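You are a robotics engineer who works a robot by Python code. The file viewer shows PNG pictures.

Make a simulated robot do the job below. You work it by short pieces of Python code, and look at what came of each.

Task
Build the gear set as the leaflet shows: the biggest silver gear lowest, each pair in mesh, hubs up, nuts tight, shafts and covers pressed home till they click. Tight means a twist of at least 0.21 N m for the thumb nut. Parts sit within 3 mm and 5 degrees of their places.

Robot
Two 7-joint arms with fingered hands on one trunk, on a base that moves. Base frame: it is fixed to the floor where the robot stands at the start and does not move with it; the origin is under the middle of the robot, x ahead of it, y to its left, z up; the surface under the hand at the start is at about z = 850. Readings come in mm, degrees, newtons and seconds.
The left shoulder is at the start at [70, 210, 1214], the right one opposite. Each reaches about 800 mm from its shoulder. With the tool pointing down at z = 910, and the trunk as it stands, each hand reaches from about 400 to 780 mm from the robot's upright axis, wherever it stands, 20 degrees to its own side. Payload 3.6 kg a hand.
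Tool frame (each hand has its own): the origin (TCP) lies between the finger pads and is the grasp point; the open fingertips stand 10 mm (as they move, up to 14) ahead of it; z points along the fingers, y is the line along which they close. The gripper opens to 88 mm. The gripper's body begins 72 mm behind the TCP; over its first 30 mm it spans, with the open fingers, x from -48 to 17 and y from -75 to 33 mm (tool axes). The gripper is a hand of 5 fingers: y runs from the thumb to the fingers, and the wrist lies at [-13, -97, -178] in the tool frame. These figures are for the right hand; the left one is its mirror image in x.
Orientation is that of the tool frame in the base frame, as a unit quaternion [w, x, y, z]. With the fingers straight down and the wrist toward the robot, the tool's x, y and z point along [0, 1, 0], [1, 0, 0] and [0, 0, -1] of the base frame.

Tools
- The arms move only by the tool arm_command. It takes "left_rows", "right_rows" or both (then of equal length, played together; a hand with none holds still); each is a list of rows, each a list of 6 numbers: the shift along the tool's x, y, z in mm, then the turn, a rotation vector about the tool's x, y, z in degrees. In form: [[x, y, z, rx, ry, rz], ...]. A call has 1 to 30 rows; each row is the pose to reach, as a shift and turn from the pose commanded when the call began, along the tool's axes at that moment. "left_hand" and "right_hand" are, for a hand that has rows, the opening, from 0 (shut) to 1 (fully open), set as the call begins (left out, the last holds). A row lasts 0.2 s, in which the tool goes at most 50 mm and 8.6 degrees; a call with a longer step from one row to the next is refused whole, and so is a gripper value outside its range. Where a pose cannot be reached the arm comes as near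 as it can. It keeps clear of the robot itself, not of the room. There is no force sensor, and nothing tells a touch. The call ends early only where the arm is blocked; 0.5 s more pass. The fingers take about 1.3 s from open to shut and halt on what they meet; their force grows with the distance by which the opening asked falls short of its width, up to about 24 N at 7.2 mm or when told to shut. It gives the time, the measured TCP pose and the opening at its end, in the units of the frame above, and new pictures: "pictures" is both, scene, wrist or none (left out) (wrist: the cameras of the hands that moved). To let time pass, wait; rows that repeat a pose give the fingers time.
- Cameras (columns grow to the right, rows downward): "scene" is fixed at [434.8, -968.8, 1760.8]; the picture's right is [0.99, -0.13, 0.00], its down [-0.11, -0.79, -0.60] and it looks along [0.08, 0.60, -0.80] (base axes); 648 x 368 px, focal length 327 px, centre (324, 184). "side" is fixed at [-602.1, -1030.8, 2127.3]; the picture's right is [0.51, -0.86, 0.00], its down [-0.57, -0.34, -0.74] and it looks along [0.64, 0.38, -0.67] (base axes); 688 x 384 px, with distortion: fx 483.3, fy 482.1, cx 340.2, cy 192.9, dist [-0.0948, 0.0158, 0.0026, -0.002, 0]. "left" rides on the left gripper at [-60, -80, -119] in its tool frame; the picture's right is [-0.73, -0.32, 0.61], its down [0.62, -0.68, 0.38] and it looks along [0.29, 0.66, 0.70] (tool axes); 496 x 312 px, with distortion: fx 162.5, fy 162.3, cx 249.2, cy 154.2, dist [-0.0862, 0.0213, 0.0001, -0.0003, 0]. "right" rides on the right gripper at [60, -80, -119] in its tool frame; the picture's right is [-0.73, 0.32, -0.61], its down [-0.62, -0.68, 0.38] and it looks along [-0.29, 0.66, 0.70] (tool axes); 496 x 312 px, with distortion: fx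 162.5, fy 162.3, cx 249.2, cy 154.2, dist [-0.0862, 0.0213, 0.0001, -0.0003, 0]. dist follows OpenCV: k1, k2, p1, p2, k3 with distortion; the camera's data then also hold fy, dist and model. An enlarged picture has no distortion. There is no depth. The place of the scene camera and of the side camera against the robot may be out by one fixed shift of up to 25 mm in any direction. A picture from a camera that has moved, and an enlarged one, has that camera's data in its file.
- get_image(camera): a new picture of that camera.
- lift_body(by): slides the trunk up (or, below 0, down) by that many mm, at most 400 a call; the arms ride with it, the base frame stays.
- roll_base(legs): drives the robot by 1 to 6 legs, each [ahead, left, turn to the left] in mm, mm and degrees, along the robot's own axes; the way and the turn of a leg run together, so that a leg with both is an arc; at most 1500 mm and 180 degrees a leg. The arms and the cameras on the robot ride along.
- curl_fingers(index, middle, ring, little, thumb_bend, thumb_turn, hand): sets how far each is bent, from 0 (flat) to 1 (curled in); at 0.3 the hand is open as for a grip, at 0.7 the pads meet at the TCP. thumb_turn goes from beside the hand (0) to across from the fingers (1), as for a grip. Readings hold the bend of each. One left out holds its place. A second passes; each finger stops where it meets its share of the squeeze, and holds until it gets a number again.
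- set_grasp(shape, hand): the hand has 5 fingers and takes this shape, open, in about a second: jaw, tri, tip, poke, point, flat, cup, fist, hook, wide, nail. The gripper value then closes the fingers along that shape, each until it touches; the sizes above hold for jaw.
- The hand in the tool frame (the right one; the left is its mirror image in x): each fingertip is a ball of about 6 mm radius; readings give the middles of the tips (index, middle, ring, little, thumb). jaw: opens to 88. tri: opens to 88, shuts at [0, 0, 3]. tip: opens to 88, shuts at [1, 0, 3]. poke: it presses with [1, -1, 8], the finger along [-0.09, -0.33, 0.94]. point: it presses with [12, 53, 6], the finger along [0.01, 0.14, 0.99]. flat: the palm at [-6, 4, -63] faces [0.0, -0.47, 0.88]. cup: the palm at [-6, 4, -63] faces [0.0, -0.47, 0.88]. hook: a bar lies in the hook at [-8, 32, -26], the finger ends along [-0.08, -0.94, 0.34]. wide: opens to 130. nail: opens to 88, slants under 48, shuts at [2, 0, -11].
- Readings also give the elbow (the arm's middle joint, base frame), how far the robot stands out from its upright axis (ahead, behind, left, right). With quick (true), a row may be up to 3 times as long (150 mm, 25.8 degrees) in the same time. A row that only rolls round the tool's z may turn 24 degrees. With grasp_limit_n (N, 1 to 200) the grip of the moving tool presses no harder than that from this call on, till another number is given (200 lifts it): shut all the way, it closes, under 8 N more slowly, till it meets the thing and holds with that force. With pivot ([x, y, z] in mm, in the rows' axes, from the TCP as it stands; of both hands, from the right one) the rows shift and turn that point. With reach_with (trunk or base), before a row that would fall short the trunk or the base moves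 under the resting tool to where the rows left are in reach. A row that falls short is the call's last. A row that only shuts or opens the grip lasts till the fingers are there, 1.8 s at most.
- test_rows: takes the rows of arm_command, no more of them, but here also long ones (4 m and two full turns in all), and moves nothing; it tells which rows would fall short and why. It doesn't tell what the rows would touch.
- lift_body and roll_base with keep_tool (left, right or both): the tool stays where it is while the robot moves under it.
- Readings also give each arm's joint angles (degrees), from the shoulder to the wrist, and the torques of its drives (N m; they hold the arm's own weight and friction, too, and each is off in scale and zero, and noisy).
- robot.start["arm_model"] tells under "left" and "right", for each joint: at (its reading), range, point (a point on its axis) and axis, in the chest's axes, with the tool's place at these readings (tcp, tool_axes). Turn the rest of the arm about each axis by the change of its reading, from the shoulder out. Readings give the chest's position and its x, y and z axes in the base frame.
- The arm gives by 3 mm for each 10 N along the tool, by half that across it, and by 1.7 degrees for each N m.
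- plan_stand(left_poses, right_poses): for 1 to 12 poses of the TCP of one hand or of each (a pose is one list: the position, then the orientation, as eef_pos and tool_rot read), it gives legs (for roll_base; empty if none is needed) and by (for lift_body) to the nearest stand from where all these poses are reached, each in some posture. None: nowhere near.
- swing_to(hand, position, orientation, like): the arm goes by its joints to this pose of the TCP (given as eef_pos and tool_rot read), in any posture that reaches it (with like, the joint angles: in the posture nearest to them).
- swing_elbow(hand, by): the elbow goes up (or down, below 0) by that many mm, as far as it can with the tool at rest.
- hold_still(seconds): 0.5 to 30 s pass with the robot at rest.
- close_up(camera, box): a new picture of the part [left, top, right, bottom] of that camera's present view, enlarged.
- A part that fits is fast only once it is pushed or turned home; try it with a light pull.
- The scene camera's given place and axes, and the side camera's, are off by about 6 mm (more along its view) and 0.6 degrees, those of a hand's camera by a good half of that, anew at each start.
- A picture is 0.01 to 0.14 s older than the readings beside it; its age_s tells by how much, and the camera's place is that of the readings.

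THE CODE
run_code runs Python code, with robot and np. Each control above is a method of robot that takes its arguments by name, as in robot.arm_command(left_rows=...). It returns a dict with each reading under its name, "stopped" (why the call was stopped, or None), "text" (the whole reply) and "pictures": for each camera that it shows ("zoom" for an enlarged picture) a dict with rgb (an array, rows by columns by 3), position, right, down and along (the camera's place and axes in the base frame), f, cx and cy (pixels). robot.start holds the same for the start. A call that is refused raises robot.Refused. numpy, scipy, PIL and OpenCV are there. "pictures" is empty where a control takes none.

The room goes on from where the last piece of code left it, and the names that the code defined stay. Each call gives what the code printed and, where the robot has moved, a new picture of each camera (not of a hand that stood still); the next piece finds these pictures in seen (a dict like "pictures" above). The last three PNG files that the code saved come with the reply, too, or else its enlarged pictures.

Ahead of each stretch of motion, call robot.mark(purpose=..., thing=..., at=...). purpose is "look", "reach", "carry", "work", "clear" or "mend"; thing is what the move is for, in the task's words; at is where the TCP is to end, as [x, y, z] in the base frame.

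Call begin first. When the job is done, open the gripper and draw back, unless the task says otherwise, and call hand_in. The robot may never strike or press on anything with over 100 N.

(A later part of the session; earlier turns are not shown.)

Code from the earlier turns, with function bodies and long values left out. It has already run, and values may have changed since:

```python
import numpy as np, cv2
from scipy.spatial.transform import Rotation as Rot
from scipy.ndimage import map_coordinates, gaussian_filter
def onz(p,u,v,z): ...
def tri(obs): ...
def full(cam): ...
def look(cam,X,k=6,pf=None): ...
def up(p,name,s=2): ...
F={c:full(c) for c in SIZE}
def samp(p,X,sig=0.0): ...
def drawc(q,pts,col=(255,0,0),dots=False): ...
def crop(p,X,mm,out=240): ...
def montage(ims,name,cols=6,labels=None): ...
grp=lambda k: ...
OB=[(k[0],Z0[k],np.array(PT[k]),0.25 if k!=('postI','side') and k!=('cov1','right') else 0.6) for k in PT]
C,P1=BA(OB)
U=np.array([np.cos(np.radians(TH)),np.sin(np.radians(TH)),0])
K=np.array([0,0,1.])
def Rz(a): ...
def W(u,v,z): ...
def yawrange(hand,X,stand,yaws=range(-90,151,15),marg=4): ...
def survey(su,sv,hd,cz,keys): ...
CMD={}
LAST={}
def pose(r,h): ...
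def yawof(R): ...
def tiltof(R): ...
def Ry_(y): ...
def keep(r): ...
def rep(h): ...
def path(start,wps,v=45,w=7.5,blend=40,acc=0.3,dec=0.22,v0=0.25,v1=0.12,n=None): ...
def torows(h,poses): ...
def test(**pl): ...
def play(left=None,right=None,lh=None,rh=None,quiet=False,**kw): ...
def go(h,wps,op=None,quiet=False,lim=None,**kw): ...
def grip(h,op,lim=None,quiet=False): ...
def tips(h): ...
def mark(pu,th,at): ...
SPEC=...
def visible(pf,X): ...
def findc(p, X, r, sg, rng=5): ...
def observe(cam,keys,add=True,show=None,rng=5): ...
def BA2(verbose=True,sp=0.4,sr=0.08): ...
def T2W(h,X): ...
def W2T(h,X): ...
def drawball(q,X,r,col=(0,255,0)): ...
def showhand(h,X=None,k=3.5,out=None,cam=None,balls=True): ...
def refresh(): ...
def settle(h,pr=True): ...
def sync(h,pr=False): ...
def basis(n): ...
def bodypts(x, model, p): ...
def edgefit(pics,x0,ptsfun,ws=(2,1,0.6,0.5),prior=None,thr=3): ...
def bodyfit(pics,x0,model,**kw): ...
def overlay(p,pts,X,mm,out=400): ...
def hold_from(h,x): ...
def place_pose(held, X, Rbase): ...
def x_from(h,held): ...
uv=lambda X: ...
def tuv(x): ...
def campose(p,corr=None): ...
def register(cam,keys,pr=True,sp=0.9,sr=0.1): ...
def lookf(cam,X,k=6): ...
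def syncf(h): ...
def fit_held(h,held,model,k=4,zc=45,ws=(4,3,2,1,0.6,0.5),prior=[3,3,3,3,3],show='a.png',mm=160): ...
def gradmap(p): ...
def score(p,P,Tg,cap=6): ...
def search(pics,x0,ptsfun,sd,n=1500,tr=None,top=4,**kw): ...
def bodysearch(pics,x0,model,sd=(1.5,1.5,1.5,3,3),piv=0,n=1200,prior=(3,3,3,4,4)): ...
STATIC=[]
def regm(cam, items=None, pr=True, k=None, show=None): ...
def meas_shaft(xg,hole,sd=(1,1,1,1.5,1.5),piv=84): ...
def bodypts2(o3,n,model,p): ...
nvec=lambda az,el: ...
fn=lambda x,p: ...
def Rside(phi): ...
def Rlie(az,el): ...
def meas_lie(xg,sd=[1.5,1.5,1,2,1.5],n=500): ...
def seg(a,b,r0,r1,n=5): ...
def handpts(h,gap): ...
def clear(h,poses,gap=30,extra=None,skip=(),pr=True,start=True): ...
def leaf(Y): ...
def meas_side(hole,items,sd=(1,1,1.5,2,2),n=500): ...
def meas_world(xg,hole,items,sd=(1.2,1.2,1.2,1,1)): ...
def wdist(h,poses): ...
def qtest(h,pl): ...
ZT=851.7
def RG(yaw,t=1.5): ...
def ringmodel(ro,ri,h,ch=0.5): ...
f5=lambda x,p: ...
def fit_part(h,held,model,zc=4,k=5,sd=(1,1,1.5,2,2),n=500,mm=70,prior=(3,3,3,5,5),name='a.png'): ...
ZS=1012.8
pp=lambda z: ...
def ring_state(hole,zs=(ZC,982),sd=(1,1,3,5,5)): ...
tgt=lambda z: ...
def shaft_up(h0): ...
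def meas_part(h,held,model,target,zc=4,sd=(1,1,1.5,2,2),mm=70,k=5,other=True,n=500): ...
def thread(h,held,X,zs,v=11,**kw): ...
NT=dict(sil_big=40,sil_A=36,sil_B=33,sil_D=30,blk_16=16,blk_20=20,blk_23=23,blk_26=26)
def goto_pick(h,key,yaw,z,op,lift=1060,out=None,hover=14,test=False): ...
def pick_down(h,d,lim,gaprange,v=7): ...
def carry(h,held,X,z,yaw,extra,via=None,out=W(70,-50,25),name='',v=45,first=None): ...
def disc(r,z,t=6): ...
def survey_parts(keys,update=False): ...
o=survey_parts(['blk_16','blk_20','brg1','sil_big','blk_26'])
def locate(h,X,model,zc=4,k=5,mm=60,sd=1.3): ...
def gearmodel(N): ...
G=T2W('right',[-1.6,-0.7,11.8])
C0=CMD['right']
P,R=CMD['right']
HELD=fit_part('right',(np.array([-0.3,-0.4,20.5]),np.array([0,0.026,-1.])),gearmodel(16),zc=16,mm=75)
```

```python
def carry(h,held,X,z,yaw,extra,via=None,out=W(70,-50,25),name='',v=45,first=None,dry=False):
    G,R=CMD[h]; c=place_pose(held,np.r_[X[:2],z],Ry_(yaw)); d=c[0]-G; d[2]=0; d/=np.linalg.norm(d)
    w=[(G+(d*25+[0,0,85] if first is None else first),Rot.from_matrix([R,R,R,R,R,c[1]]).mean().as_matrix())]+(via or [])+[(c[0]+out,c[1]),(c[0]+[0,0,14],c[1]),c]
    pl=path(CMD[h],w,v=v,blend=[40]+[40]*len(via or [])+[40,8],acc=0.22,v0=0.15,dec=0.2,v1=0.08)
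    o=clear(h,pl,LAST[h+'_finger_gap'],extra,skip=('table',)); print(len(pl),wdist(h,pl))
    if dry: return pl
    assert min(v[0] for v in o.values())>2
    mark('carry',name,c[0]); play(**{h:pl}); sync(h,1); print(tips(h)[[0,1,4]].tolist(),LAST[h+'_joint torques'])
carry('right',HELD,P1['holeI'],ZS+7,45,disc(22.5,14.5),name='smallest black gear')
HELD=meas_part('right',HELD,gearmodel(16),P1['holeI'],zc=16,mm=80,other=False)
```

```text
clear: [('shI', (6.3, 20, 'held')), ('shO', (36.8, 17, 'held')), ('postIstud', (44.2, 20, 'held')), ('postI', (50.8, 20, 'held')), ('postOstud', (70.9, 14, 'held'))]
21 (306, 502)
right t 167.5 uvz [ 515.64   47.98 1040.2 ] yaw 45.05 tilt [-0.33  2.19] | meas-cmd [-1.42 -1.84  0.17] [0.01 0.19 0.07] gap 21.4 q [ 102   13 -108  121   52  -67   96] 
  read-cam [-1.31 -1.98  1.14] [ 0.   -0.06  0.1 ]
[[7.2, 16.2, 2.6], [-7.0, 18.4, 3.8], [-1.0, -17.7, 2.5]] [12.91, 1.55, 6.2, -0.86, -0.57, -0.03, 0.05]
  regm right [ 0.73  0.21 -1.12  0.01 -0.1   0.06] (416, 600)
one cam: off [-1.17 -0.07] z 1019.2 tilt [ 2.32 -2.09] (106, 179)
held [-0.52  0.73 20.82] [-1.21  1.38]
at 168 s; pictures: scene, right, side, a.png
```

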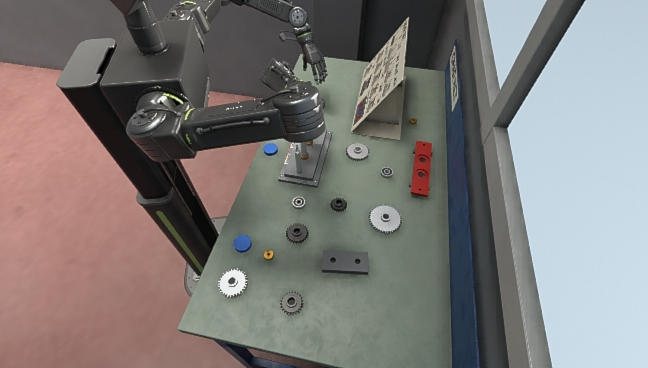

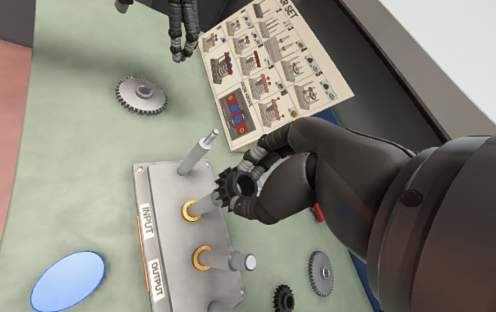

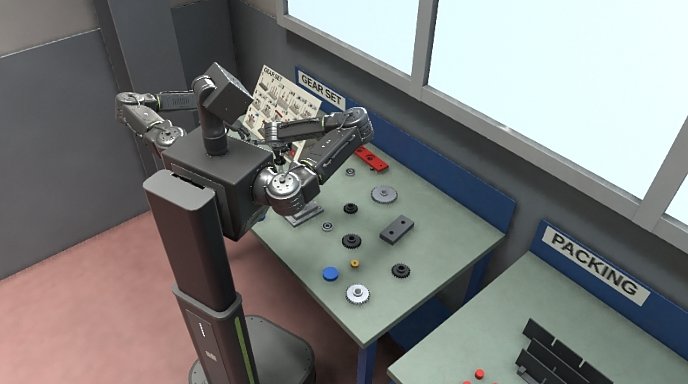

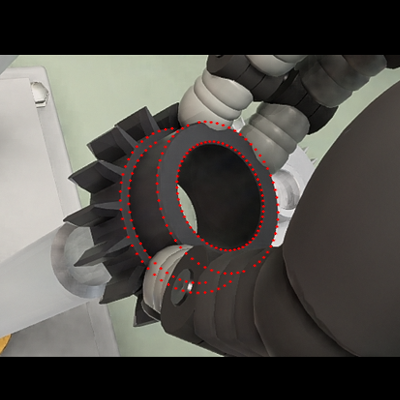

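```python
thread('right',HELD,P1['holeI'],[ZS+2.5,990])
HELD=meas_part('right',HELD,gearmodel(16),P1['holeI'],zc=16,mm=80,sd=(.7,.7,.7,1.5,1.5),n=300); print(tips('right')[[0,1,4]].tolist())
```

```text
right t 169.4 uvz [ 516.29   50.02 1011.2 ] yaw 45.09 tilt [2.14 0.1 ] | meas-cmd [-0.55 -0.15  0.42] [-0.02 -0.31  0.06] gap 21.1 q [ 100   10 -111  119   47  -70   97] 
  regm right [ 0.83  0.27 -0.35  0.11 -0.05 -0.02] (478, 600)
one cam: off [-1.05  1.29] z 990.3 tilt [-0.2   0.35] (113, 179)
  regm left [-1.36 -0.18 -0.43 -0.08  0.09  0.05] (336, 600)
two cams: off [-1.66  1.36] z 991.0 tilt [-0.01 -0.09] (213, 358)
held [ 0.49  0.57 20.21] [-1.35  1.34]
[[7.5, 16.6, 3.6], [-6.8, 17.7, 2.7], [0.4, -18.5, 2.3]]
at 169 s; pictures: scene, right, side, a.png
```

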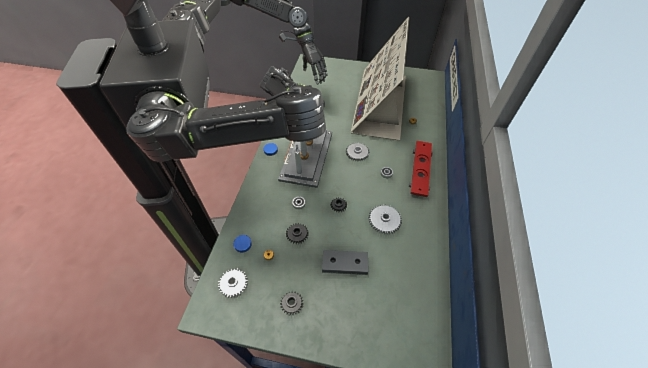

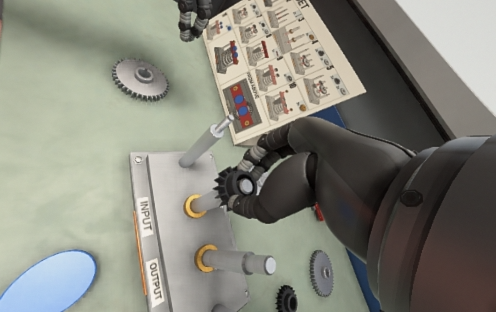

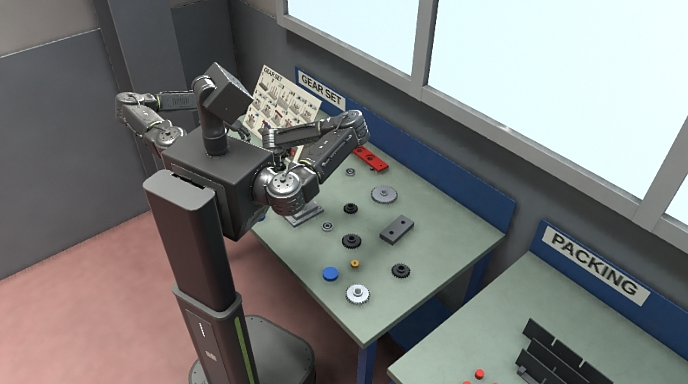

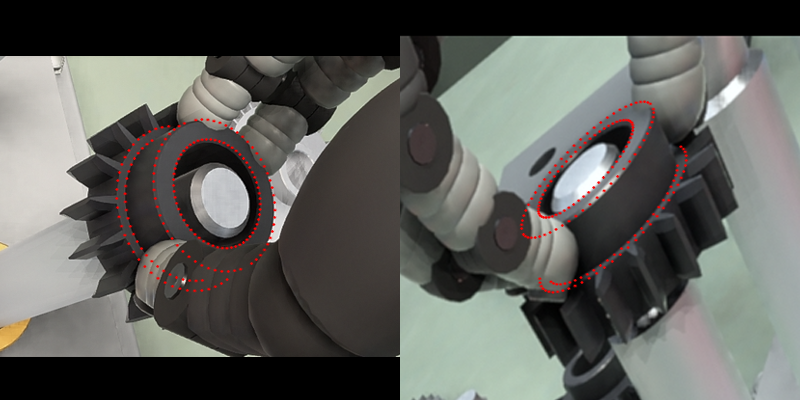

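```python
def guide(h,held,X,zend,z0=988.5):
    R=place_pose(held,X,CMD[h][1])[1]; zc=(CMD[h][0]+CMD[h][1]@held[0])[2]
    zs=[zc-0.3,max(z0,zc-1.5),z0-1.5,z0-4,z0-7.5,z0-12]; zs=[z for z in zs if z>zend]
    while zs[-1]-zend>11: zs.append(zs[-1]-8)
    zs+=[(zs[-1]+2*zend)/3,zend]
    play(**{h:[(np.r_[X[:2],z]-R@held[0],R) for z in zs]})
guide('right',HELD,P1['holeI'],944)
H=meas_part('right',HELD,gearmodel(16),P1['holeI'],zc=16,mm=80,sd=(.7,.7,2,2,2),n=400); print(tips('right')[[0,1,4]].tolist())
```

```text
right t 172.1 uvz [518.45  49.62 964.6 ] yaw 45.09 tilt [2.14 0.1 ] | meas-cmd [0.79 0.   0.41] [ 0.11 -0.24  0.07] gap 22.0 q [  94    9 -116  117   40  -68  100] 
  regm right [ 0.96  0.12 -0.02 -0.02 -0.05 -0.01] (417, 600)
one cam: off [0.58 0.05] z 944.0 tilt [-0.47 -1.03] (87, 179)
  regm left [-1.68 -0.28  0.68  0.03  0.16  0.1 ] (337, 600)
two cams: off [ 0.25 -0.1 ] z 944.8 tilt [-0.91 -0.67] (142, 358)
held [ 0.71  1.05 19.88] [-1.05  0.28]
[[7.5, 16.6, 3.6], [-6.8, 17.7, 2.7], [-0.3, -18.2, 2.2]]
at 172 s; pictures: scene, right, side, a.png
```

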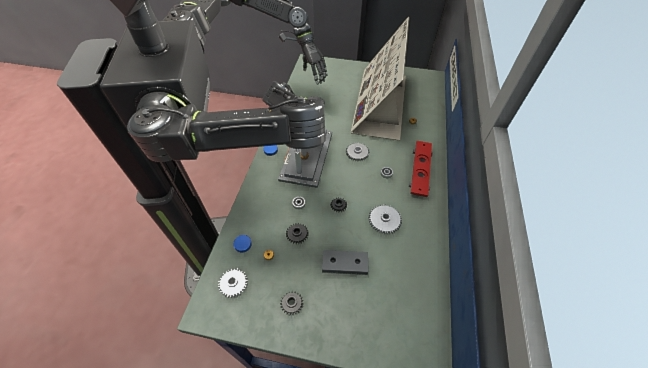

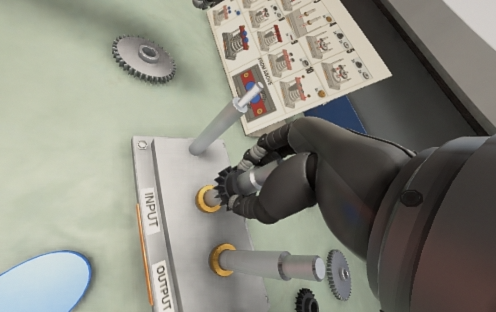

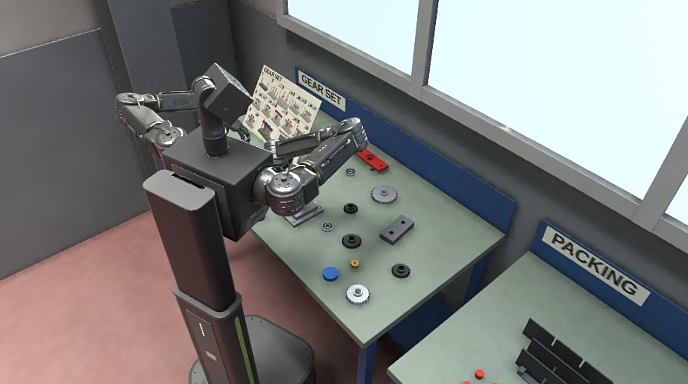

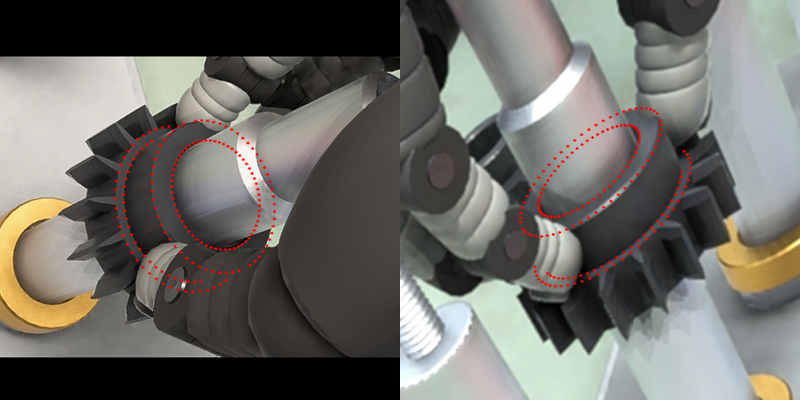

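```python
lib10=r'''
def frame(x):
    n=np.array([np.tan(np.radians(x[3])),np.tan(np.radians(x[4])),1]); n/=np.linalg.norm(n); a=U-n*(U@n); a/=np.linalg.norm(a); return a,np.cross(n,a),n
def toothpts(x,N,p,angs=None):
    # x[5]: azimuth of a tooth from the table's u axis
    a,b,n=frame(x); P=[];T=[]; rr=1.25*N-3.125; rt=1.25*N+2.5; o,_=campose(p)
    for k in range(N):
        t=x[5]+360*k/N
        if angs is not None and not angs(t): continue
        e=a*np.cos(np.radians(t))+b*np.sin(np.radians(t)); f=np.cross(n,e); c=x[:3]+12*n
        for sg in(-1,1):
            for r,w,dw in((rr+1,TW[0],0),(rr+2.2,TW[0],0),(rr+3.4,TW[0]*0.8,-0.15),(rt-1,TW[0]*0.4,-0.2)): P.append(c+e*r+f*sg*w); T.append(e+f*sg*dw)
    return np.array(P),np.array(T)
TW=[0.55]
def phase(p,x,N,lo=-180,hi=180,name=None):
    a,b,n=frame(x); rr=1.25*N-3.125; c=x[:3]+12*n
    o,_=campose(p); cam=np.degrees(np.arctan2((o-c)@b,(o-c)@a))
    t=np.radians(cam+np.arange(lo,hi,0.25)); E=a*np.cos(t)[:,None]+b*np.sin(t)[:,None]
    ref=samp(p,c+E*(rr-0.8),0.5); sc=np.zeros(len(t))
    for r in(rr+0.9,rr+1.5,rr+2.1,rr+2.7,rr+3.3):
        d=np.linalg.norm(samp(p,c+E*r,0.3)-ref,axis=-1)/(np.linalg.norm(ref,axis=-1)+20); sc+=np.nan_to_num(np.exp(-(d/0.09)**2))
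    sc-=gaussian_filter(sc,360/N*4*0.7)
    ph=np.arange(0,360/N,0.05); d=((np.degrees(t)[None]-ph[:,None]+180/N)%(360/N)-180/N)*np.pi/180*(rr+2)
    w=np.exp(-(d/0.7)**2); s=(w*sc).sum(1)/w.sum(1); i=s.argmax()
    return float(ph[i]),float(s[i])
def showteeth(p,x,N,ph,out=500,mm=None):
    q=crop(p,x[:3]+[0,0,12],mm or 2.5*N*1.35+25,out); a,b,n=frame(x); t=np.radians(ph+360*np.arange(N)/N); E=a*np.cos(t)[:,None]+b*np.sin(t)[:,None]
    for r in(1.25*N-2,1.25*N+2.5): drawc(q,x[:3]+12*n+E*r,dots=1)
    return q
'''
open('lib10.py','w').write(lib10); exec(lib10)
mark('clear','smallest black gear',CMD['right'][0]+[0,0,80])
grip('right',0.5,quiet=True)
Z1=900.0; PH={}
def gear_state(key,hole,z,cams_=('right','left'),sdz=2.5,rng=(-110,110)):
    N=NT[key]; pics=[]
    for c in cams_:
        regm(c,k=6 if c in('scene','side') else None,pr=False); X=np.r_[hole[:2],z+12]; d=np.linalg.norm(X-full(c)['position']); pics.append(lookf(c,X,min(6,d*1.55/(2.5*N+20))))
    x,q=bodysearch(pics,np.r_[hole[:2],z+0.3,0,0],gearmodel(N),sd=(.4,.4,sdz,.7,.7),n=300); print(key,'off',uv(x[:3]-hole)[:2],'z-seat %.2f'%(x[2]-z),'tilt',tuv(x),q)
    ph=[phase(p,x,N,*rng) for p in pics]; print('  phase',[(round(a,2),round(b,2)) for a,b in ph],'pitch %.2f'%(360/N))
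    PH[key]=(max(ph,key=lambda t:t[1])[0],x)
    montage([drawc(showteeth(p,x,N,f[0],450),bodypts(x,gearmodel(N),p)[0],(0,255,0),dots=0.5) for p,f in zip(pics,ph)],'a.png'); return x
x=gear_state('blk_16',P1['holeI'],Z1)
```

```text
blk_16 off [0.08 0.64] z-seat 0.09 tilt [-0.15 -0.83] (163, 358)
  phase [(5.35, 0.98), (5.45, 1.55)] pitch 22.50
at 174 s; pictures: scene, right, side, a.png
```

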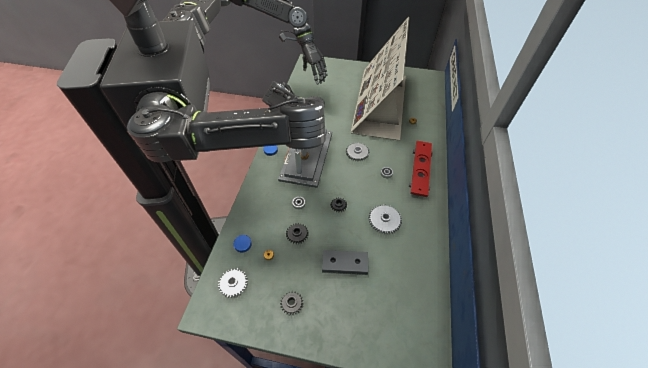

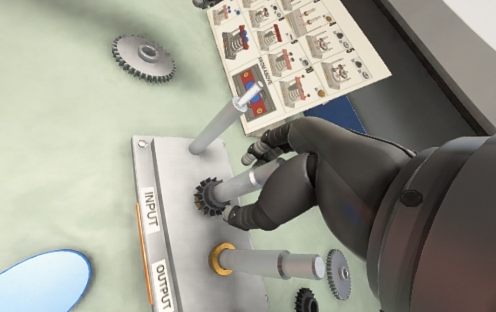

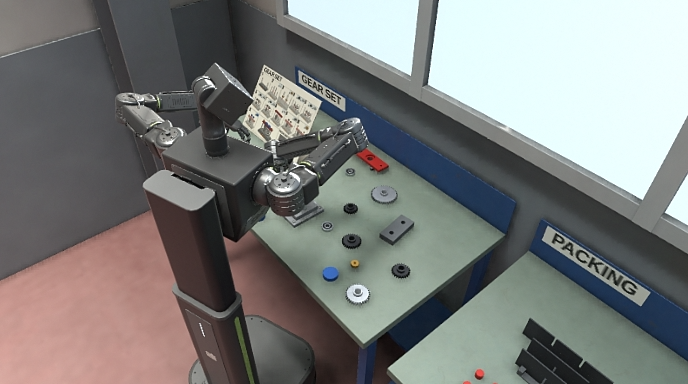

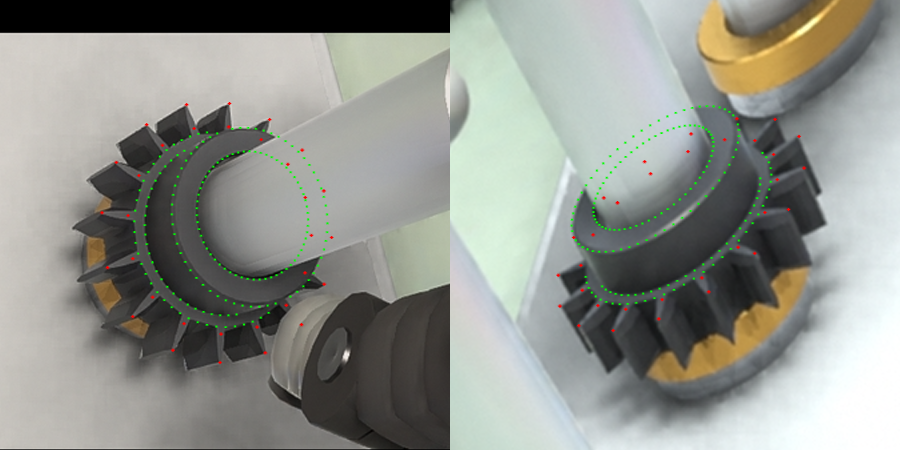

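```python
STATIC[2]=(STATIC[2][0],shaft_up(40),80); syncf('right')
mark('reach','biggest silver gear',np.r_[P1['sil_big'][:2],872])
goto_pick('right','sil_big',30,872,0.5,lift=1045,out=W(95,-55,0),hover=10)
T=locate('right',np.r_[P1['sil_big'][:2],ZT],gearmodel(40),zc=14,k=2.8,mm=130); print(tips('right')[[0,1,4]].tolist(),LAST['right_joint torques'])
```

```text
clear: [('shI', (5.7, 0, [-22, 10, -40])), ('shO', (26.2, 0, [0, -46, -60])), ('postI', (26.7, 0, [8, 39, -25])), ('postIstud', (31.6, 0, [8, 39, -25])), ('plate', (72.6, 0, [0, -29, 2]))]
16 (349, 497)
right t 178.5 uvz [ 826.78 -195.14  884.2 ] yaw 30.37 tilt [1.54 0.54] | meas-cmd [2.65 2.58 2.2 ] [-0.22 -0.24  0.36] gap 42.8 q [  86   43 -121   80   54  -26   57] 
  read-cam [ 0.34 -1.11 -0.03] [-0.16 -0.09  0.2 ]
part d [0.06 1.22 0.48] (135, 205) in tool [-0.92 -4.04 31.96]
[[6.3, 28.6, 4.0], [-6.9, 28.2, 4.9], [-0.2, -29.4, 3.4]] [14.6, 1.09, 5.68, -0.68, -0.2, 0.31, 0.04]
at 178 s; pictures: scene, right, side, a.png
```

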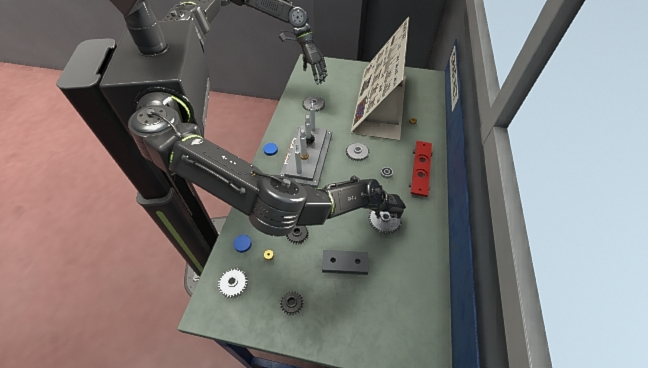

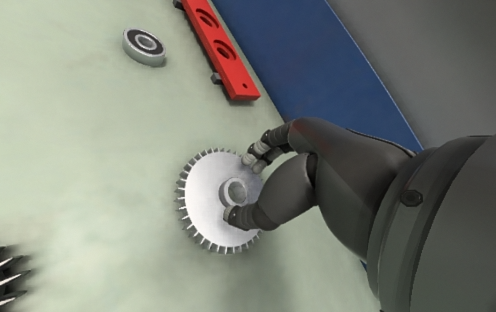

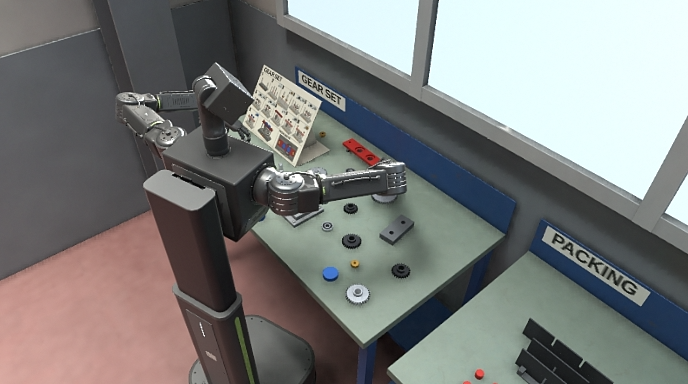

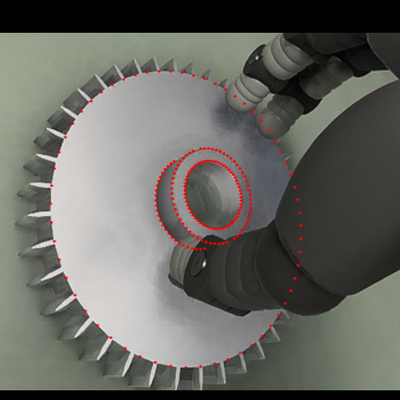

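```python
def take(h,T,X,model,lim,zb,zc,k,mm,name,gap=(17,31),bias=(-0.4,0.3),lift=18,tol=0.9):
    sg=1 if h=='right' else -1
    P,R=CMD[h]; G=T2W(h,[T[0]+sg*bias[0],T[1]+bias[1],T[2]-zb]); go(h,[(G,R)],v=7,quiet=True); C0=CMD[h]; sync(h); t0=np.array(LAST[h+'_joint torques'])
    T=locate(h,X,model,zc=zc,k=k,mm=mm); d=np.array([T[0]+sg*bias[0],T[1]+bias[1],T[2]-zb])
    if d[2]>tol or np.hypot(*d[:2])>1.8:
        print('trim',d); play(**{h:[(T2W(h,d*[1,1,d[2]>0]),CMD[h][1])]},quiet=True)
    grip(h,0,lim=lim,quiet=True); print('closed',LAST[h+'_finger_gap'],tips(h)[[0,1,4]].tolist()); assert gap[0]<LAST[h+'_finger_gap']<gap[1]
    P,R=CMD[h]; mark('carry',name,P+[0,0,lift])
    play(**{h:[(P+[0,0,z*lift/18],R) for z in(0,0.7,3,7,12,16,18)]}); sync(h,1); print(tips(h)[[0,1,4]].tolist(),'torque change',np.array(LAST[h+'_joint torques'])-t0)
    return fit_part(h,(np.array([-sg*bias[0],-bias[1],zb+0.3]),np.array([0,0.026,-1.])),model,zc=zc,k=k,mm=mm)
HELD=take('right',T,np.r_[P1['sil_big'][:2],ZT],gearmodel(40),14,20.3,14,2.8,130,'biggest silver gear')
```

```text
part d [ 0.43 -0.01 -0.71] (151, 205) in tool [ 0.21  0.8  20.99]
closed 21.1 [[7.9, 18.9, 3.9], [-7.3, 21.1, 2.7], [-0.1, -17.6, 3.1]]
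right t 183.1 uvz [ 824.5 -200.4  889.9] yaw 30.21 tilt [1.54 0.53] | meas-cmd [ 1.03 -1.82 -0.05] [-0.18 -0.18 -0.  ] gap 22.6 q [  86   45 -120   82   53  -27   57] 
  read-cam [ 0.93 -2.56  1.63] [-0.19 -0.05 -0.03]
[[6.8, 16.7, 3.4], [-7.2, 18.9, 2.9], [0.1, -16.6, 2.1]] torque change [ 4.89 -0.37  2.55 -0.29 -0.15  0.63  0.  ]
held [ 0.12  1.27 21.69] [-0.93  0.49] (106, 205) at [ 825.15 -196.83  866.63] tilt [-0.53 -1.25]
at 183 s; pictures: scene, right, side, a.png
```

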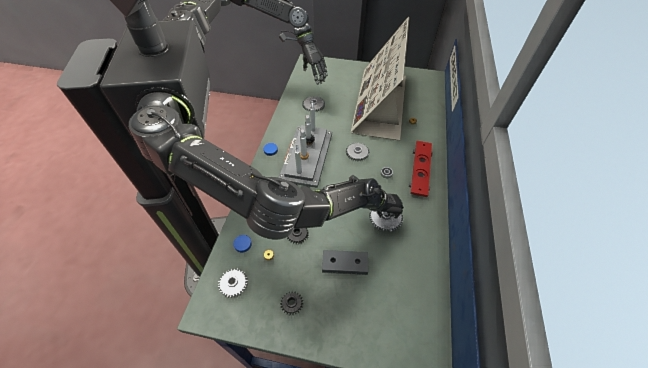

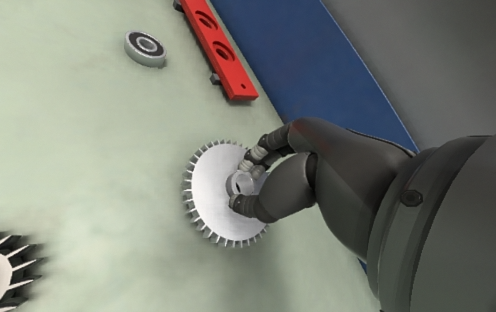

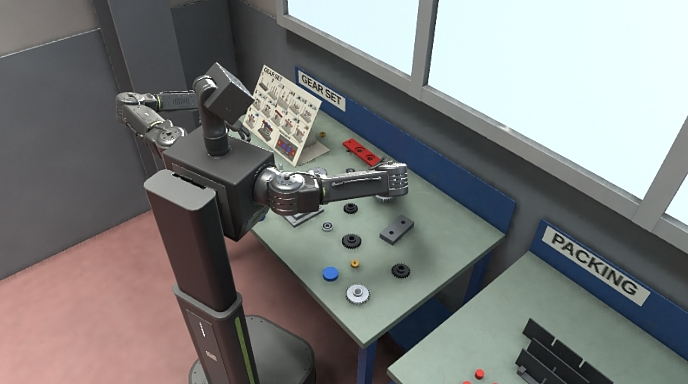

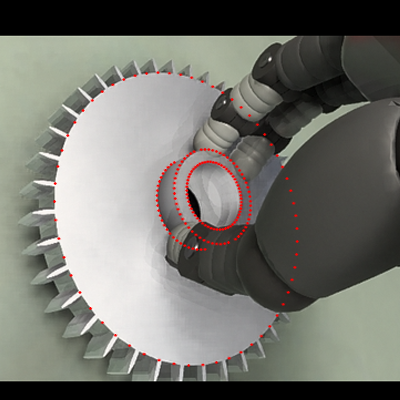

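```python
r=keep(robot.hold_still(seconds=1.5)); C0=CMD['right']; sync('right'); print(tips('right')[[0,1,4]].tolist(),LAST['right_finger_gap'],LAST['right_joint torques'])
H2=fit_part('right',HELD,gearmodel(40),zc=14,k=2.8,mm=130,sd=(.5,.5,.5,.5,.5),n=150,name=None); print(H2[0]-HELD[0]); HELD=H2
x=x_from('right',HELD); p=look('right',x[:3]+[0,0,14],2.8); ph=phase(p,x,40,-100,100); print(ph); up(showteeth(p,x,40,ph[0]),'a.png',1)
```

```text
[[6.8, 16.7, 3.4], [-7.2, 18.9, 2.9], [0.1, -16.6, 2.1]] 22.6 [17.81, 0.65, 8.06, -1.19, -0.39, 0.93, 0.08]
held [ 0.13  1.17 21.7 ] [-0.94  0.7 ] (100, 205) at [ 825.17 -196.82  866.53] tilt [-0.35 -1.14]
[ 0.01 -0.1   0.01]
(5.050000000000001, 2.20849796974873)
at 185 s; pictures: scene, side, a.png
```

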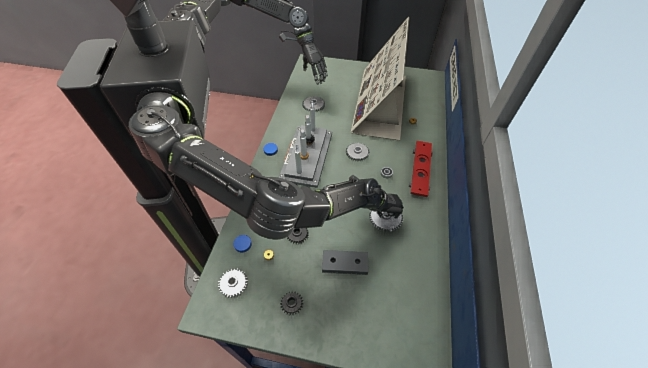

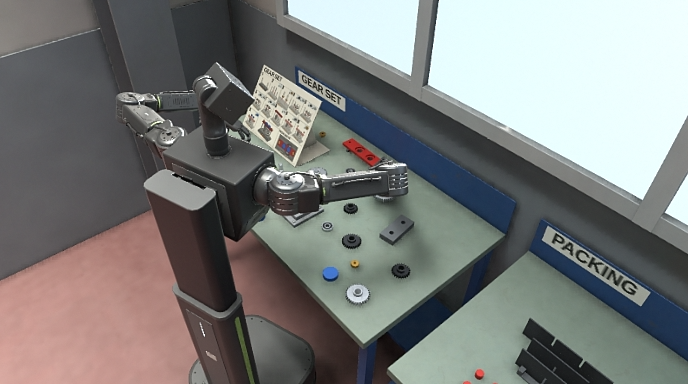

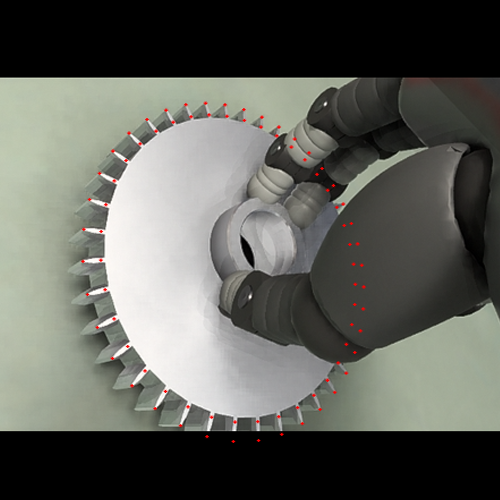

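```python
def mesh_err(kb,phb,ks,phs,ub=0,us=0):
    # in pitches, -0.5..0.5; positive: the silver tooth is too far anticlockwise
    e=(phb+90)/(360/NT[kb])+(phs-90)/(360/NT[ks])+(ub-us)/7.854-0.5; return (e+0.5)%1-0.5
def mesh_yaw(kb,ks,ph_now,yaw_now,yaw_want):
    e=mesh_err(kb,PH[kb][0],ks,ph_now+yaw_want-yaw_now,uv(PH[kb][1][:3]-P1['holeI'])[0]); return yaw_want-e*360/NT[ks]
yw=mesh_yaw('blk_16','sil_big',ph[0],yawof(CMD['right'][1]),45); print(yw)
carry('right',HELD,P1['holeO'],ZS+9,yw,disc(52.5,15.7),name='biggest silver gear',v=38,out=W(80,-35,25))
HELD=meas_part('right',HELD,gearmodel(40),P1['holeO'],zc=14,k=2.8,mm=130,other=False,sd=(1,1,1,1.5,1.5))
def held_phase(h,held,N,k=2.8):
    x=x_from(h,held); p=lookf(h,x[:3]+[0,0,14],k); ph=phase(p,x,N,-100,100); print('phase',ph,'yaw',yawof(pose(LAST,h)[1])); return ph[0]
ph=held_phase('right',HELD,40); print('mesh err',mesh_err('blk_16',PH['blk_16'][0],'sil_big',ph))
```

```text
45.42957501404106
clear: [('shO', (8.7, 16, 'held')), ('shI', (15.0, 16, 'held')), ('postOstud', (15.1, 16, 'held')), ('postO', (33.6, 16, 'held')), ('postIstud', (85.2, 16, 'held'))]
17 (291, 491)
right t 188.5 uvz [ 516.36  -20.6  1043.1 ] yaw 45.07 tilt [ 1.43 -0.44] | meas-cmd [-0.79 -0.14 -0.38] [-0.27 -0.27 -0.37] gap 0.2 q [ 108   22 -113  134   51  -69   98] 
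  read-cam [ 0.99  0.46 -0.24] [-0.12 -0.06  0.01]
[[7.4, 0.3, 3.2], [-7.0, 4.1, 3.2], [-0.5, -1.0, 1.9]] [11.22, -0.15, 5.23, -0.82, -0.44, -0.08, 0.03]
  regm right [ 0.24 -0.01  0.58 -0.04 -0.09 -0.  ] (640, 792)
one cam: off [-2.35 -1.37] z 1024.6 tilt [1.88 2.79] (38, 205)
held [ 0.31  0.01 18.42] [-0.49  3.91]
phase (6.95, 0.2778766851451273) yaw 45.07388597198246
mesh err -0.4855555555555551
at 196 s; pictures: scene, right, side, a.png
```

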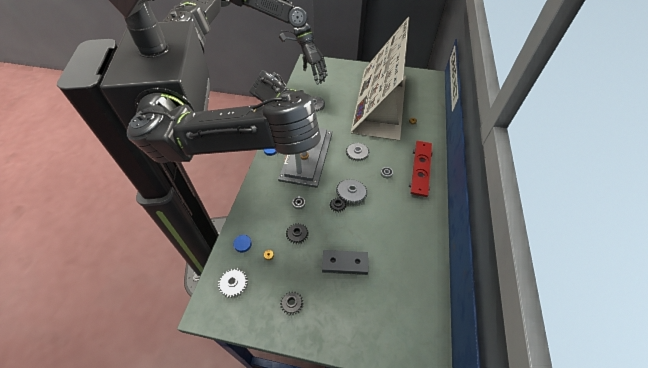

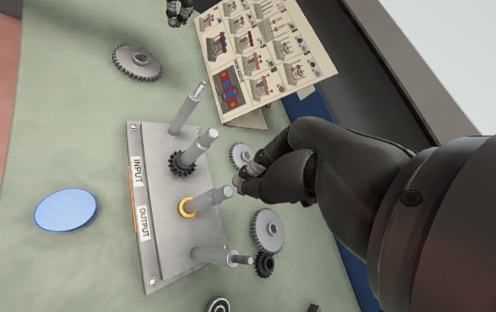

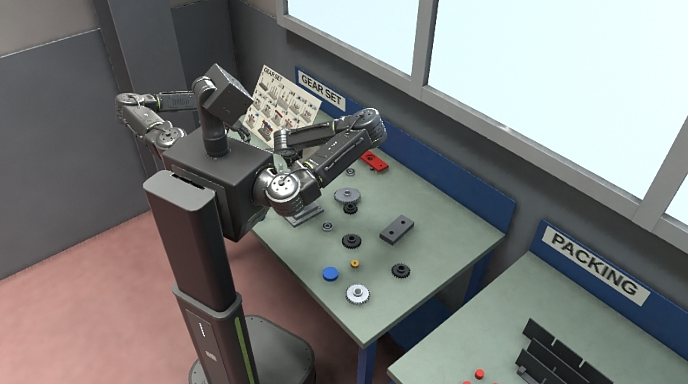

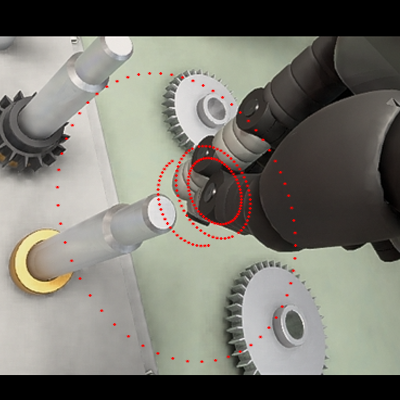

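```python
Xg=onz(F['scene'],351,190,870); print(uv(Xg))
pc_=look('scene',Xg,6,F['scene']); ps_=look('side',Xg,6,F['side']); pr_=lookf('right',Xg,4)
montage([crop(p,Xg,190,520) for p in(pc_,ps_,pr_)],'a.png')
o=survey_parts(['blk_20','brg1','brg2','sil_B','blk_26','blk_23'])
```

```text
[ 701.24 -116.34  870.  ]
blk_20 [('scene', [-2.2, -1.3]), ('side', [-2.1, -1.2])]
brg1 [('scene', [-0.0, -0.0]), ('side', [0.2, 0.1])]
brg2 [('scene', [-0.0, 0.0]), ('side', [-0.1, -0.3])]
sil_B [('scene', [-0.0, 0.2])]
blk_26 [('scene', [0.0, -0.0]), ('side', [0.1, 0.2])]
blk_23 [('scene', [0.0, 0.0]), ('side', [-0.1, 0.1])]
at 205 s; pictures: a.png
```

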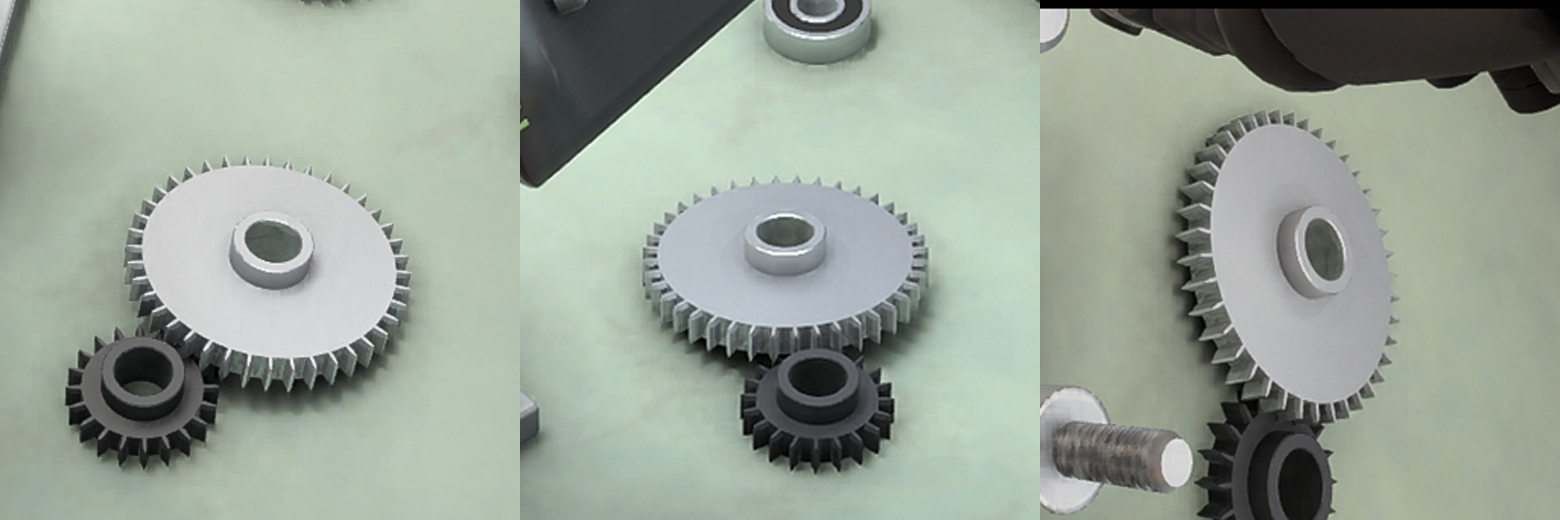

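```python
P1['blk_20']=o['blk_20']
A,e=tri([(crop(pc_,Xg,190,520),273,238),(crop(ps_,Xg,190,520),266,231)]); print(uv(A),e)
d=A-P1['blk_20']; d[2]=0; d/=np.linalg.norm(d); n0=K*np.cos(np.radians(7))+d*np.sin(np.radians(7))
xb,q=bodysearch([pc_,ps_],np.r_[A-22*n0,np.degrees(np.arctan(n0[:2]/n0[2]))],gearmodel(40),sd=(1,1,1,1,1),n=400); print(uv(xb),tuv(xb),q)
nb=frame(xb)[2]
def tiltto(n,R): ax=np.cross(K,n); return Rot.from_rotvec(ax/np.linalg.norm(ax)*np.arcsin(np.linalg.norm(ax))).as_matrix()@R
Rp=tiltto(nb,RG(40)); G=xb[:3]+nb*20.3
P,R=syncf('right'); pl=path(CMD['right'],[(P+W(95,-45,5),R),(G+nb*65,Rp),(G+nb*10,Rp)],blend=[50,25]); clear('right',pl,44,skip=('table',))
mark('mend','biggest silver gear',G); play(right=pl,rh=0.5); sync('right',1)
p=look('right',xb[:3]+14*nb,2.8); x,q=bodysearch([p],xb,gearmodel(40),sd=(1.2,1.2,.8,.3,.3),n=300); H=hold_from('right',x); print(uv(x-xb),q,H[0],np.degrees(H[1][:2]))
up(overlay(p,bodypts(x,gearmodel(40),p)[0],x[:3]+14*nb,130,400),'a.png',1)
```

```text
[ 704.92 -114.67  881.48] [0.5, 0.5]
[ 703.74 -116.93  858.72] [3.98 6.4 ] (257, 410)
clear: [('shO', (26.5, 0, [7, 29, 3])), ('postOstud', (31.7, 2, [0, -29, 2])), ('shI', (42.0, 0, [7, 29, 3])), ('postO', (51.0, 2, [0, -29, 2])), ('flange', (96.5, 10, [0, -29, 2]))]
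right t 209.9 uvz [ 707.25 -112.48  891.2 ] yaw 40.33 tilt [-2.79 -5.53] | meas-cmd [1.42 1.08 2.44] [-0.1   0.01  0.43] gap 44.6 q [  90   37 -123   99   48  -41   67] 
  read-cam [-0.45 -1.56  1.32] [-0.   -0.03 -0.02]
[ 0.41  1.84 -0.87] (132, 205) [ 0.48 -2.17 32.43] [-0.48  1.19]
at 210 s; pictures: scene, right, side, a.png
```

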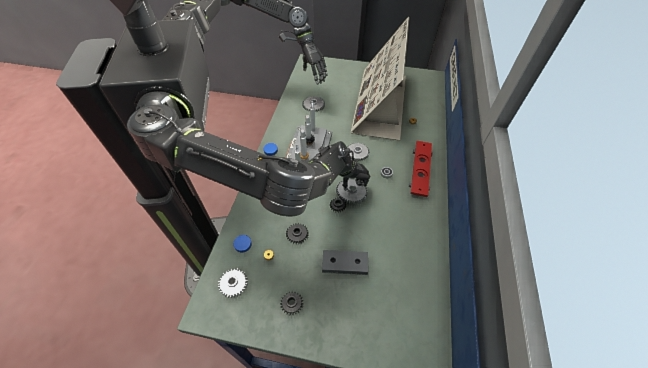

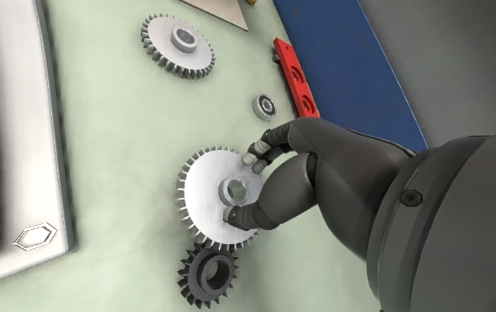

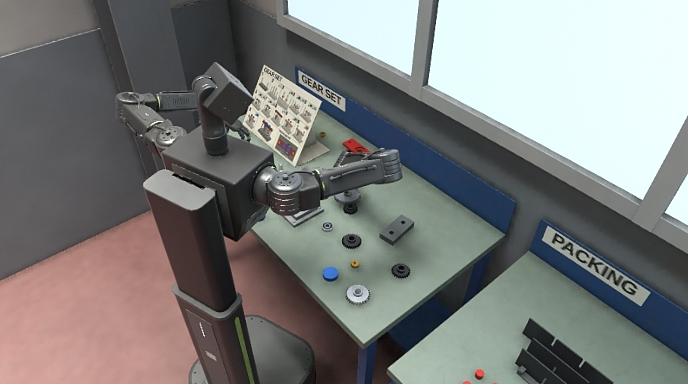

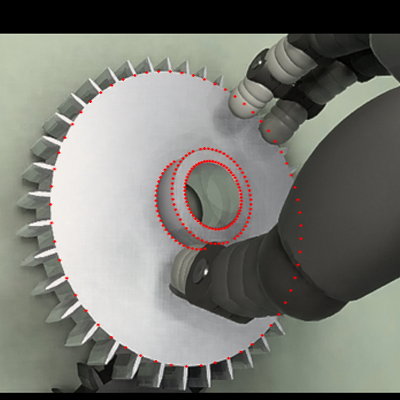

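```python
P,R=CMD['right']; G=T2W('right',[-0.2,-2.2,12.6]); go('right',[(G,R)],v=6); C0=CMD['right']; sync('right')
p=look('right',xb[:3]+14*nb,2.8); x,q=bodysearch([p],xb,gearmodel(40),sd=(1.2,1.2,.8,.3,.3),n=300); H=hold_from('right',x); print(q,H[0],np.degrees(H[1][:2]),tips('right')[[0,1,4]].tolist())
assert H[0][2]<21.2 and np.hypot(H[0][0]-0.7,H[0][1])<2
grip('right',0,lim=200); print(tips('right')[[0,1,4]].tolist())
P,R=CMD['right']; mark('carry','biggest silver gear',P+[0,0,25])
play(right=[(P,R)]+path(CMD['right'],[(P+[0,0,25]+d*6,RG(40))],v=7,w=2,v0=0.15,acc=0.25)); sync('right',1); print(tips('right')[[0,1,4]].tolist(),LAST['right_joint torques'])
HELD=fit_part('right',H,gearmodel(40),zc=14,k=2.8,mm=130)
```

```text
right t 211.4 uvz [ 706.34 -116.2   878.9 ] yaw 40.32 tilt [-2.6 -5.7] | meas-cmd [ 0.79 -2.49  1.32] [-0.16 -0.22 -0.01] gap 43.6 q [  88   37 -123   98   46  -40   68] 
(143, 205) [ 0.22  0.46 20.54] [0.6  0.81] [[7.5, 27.9, 2.9], [-7.9, 28.8, 3.5], [0.4, -27.3, 3.0]]
right t 212.9 uvz [ 703.81 -116.24  879.7 ] yaw 40.17 tilt [-2.83 -5.64] | meas-cmd [-1.15 -1.29  0.25] [-0.1   0.1  -0.11] gap 21.8 q [  88   37 -123   98   46  -40   68] 
[[7.8, 18.9, 3.7], [-8.2, 20.3, 4.3], [0.4, -17.1, 2.9]]
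right t 215.4 uvz [ 708.31 -109.77  902.2 ] yaw 39.95 tilt [1.22 0.97] | meas-cmd [ 0.28  0.03 -2.25] [ 0.01 -0.07 -0.05] gap 19.0 q [  86   42 -118  104   35  -40   74] 
  read-cam [-0.15 -0.38  0.15] [-0.26 -0.16  0.19]
[[6.3, 18.3, 3.6], [-8.9, 17.6, 2.5], [-0.2, -14.7, 1.9]] [15.9, 0.95, 8.66, 0.45, -0.77, 0.6, 0.12]
held [-0.39  1.86 21.43] [0.95 2.02] (113, 205) at [ 710.51 -108.07  880.68] tilt [-0.04  0.85]
at 215 s; pictures: scene, right, side, a.png
```

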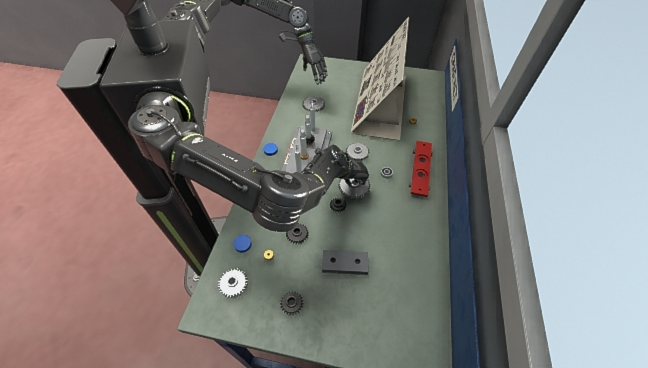

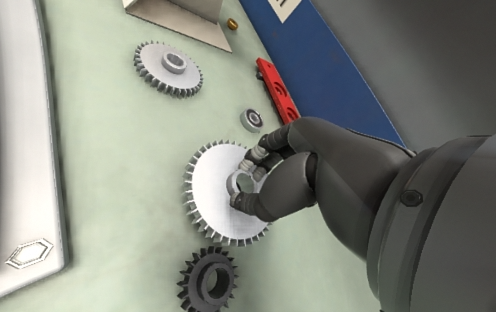

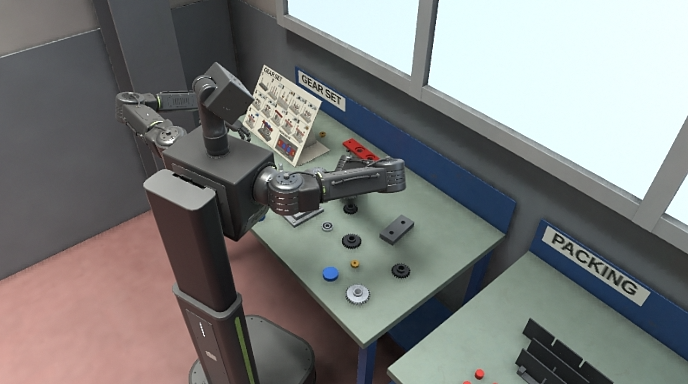

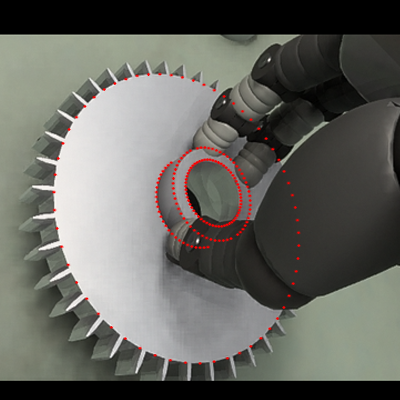

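```python
ph=held_phase('right',HELD,40); yw=mesh_yaw('blk_16','sil_big',ph,yawof(CMD['right'][1]),43); print(yw)
c=place_pose(HELD,W(660,-70,915),Ry_(yw))
go('right',[c],v=18,v0=0.2,acc=0.2,dec=0.2,v1=0.2); sync('right',1); print(tips('right')[[0,1,4]].tolist())
HELD=fit_part('right',HELD,gearmodel(40),zc=14,k=2.8,mm=130,sd=(.7,.7,1,1,1),n=250)
```

```text
phase (7.300000000000001, 2.0989182947208778) yaw 39.75328030416338
43.679792341573446
right t 217.4 uvz [658.39 -73.34 936.8 ] yaw 43.72 tilt [0.87 1.68] | meas-cmd [ 0.31 -1.56  0.44] [-0.4  -0.07  0.05] gap 17.7 q [  90   39 -117  114   36  -47   77] 
  read-cam [ 1.57 -1.5   0.51] [-0.24  0.03  0.24]
[[8.2, 16.6, 3.3], [-8.9, 17.6, 2.5], [-1.4, -16.2, 2.8]]
held [-0.6   1.85 21.75] [0.96 1.65] (113, 205) at [658.89 -70.28 914.61] tilt [-0.28 -0.07]
at 217 s; pictures: scene, right, side, a.png
```

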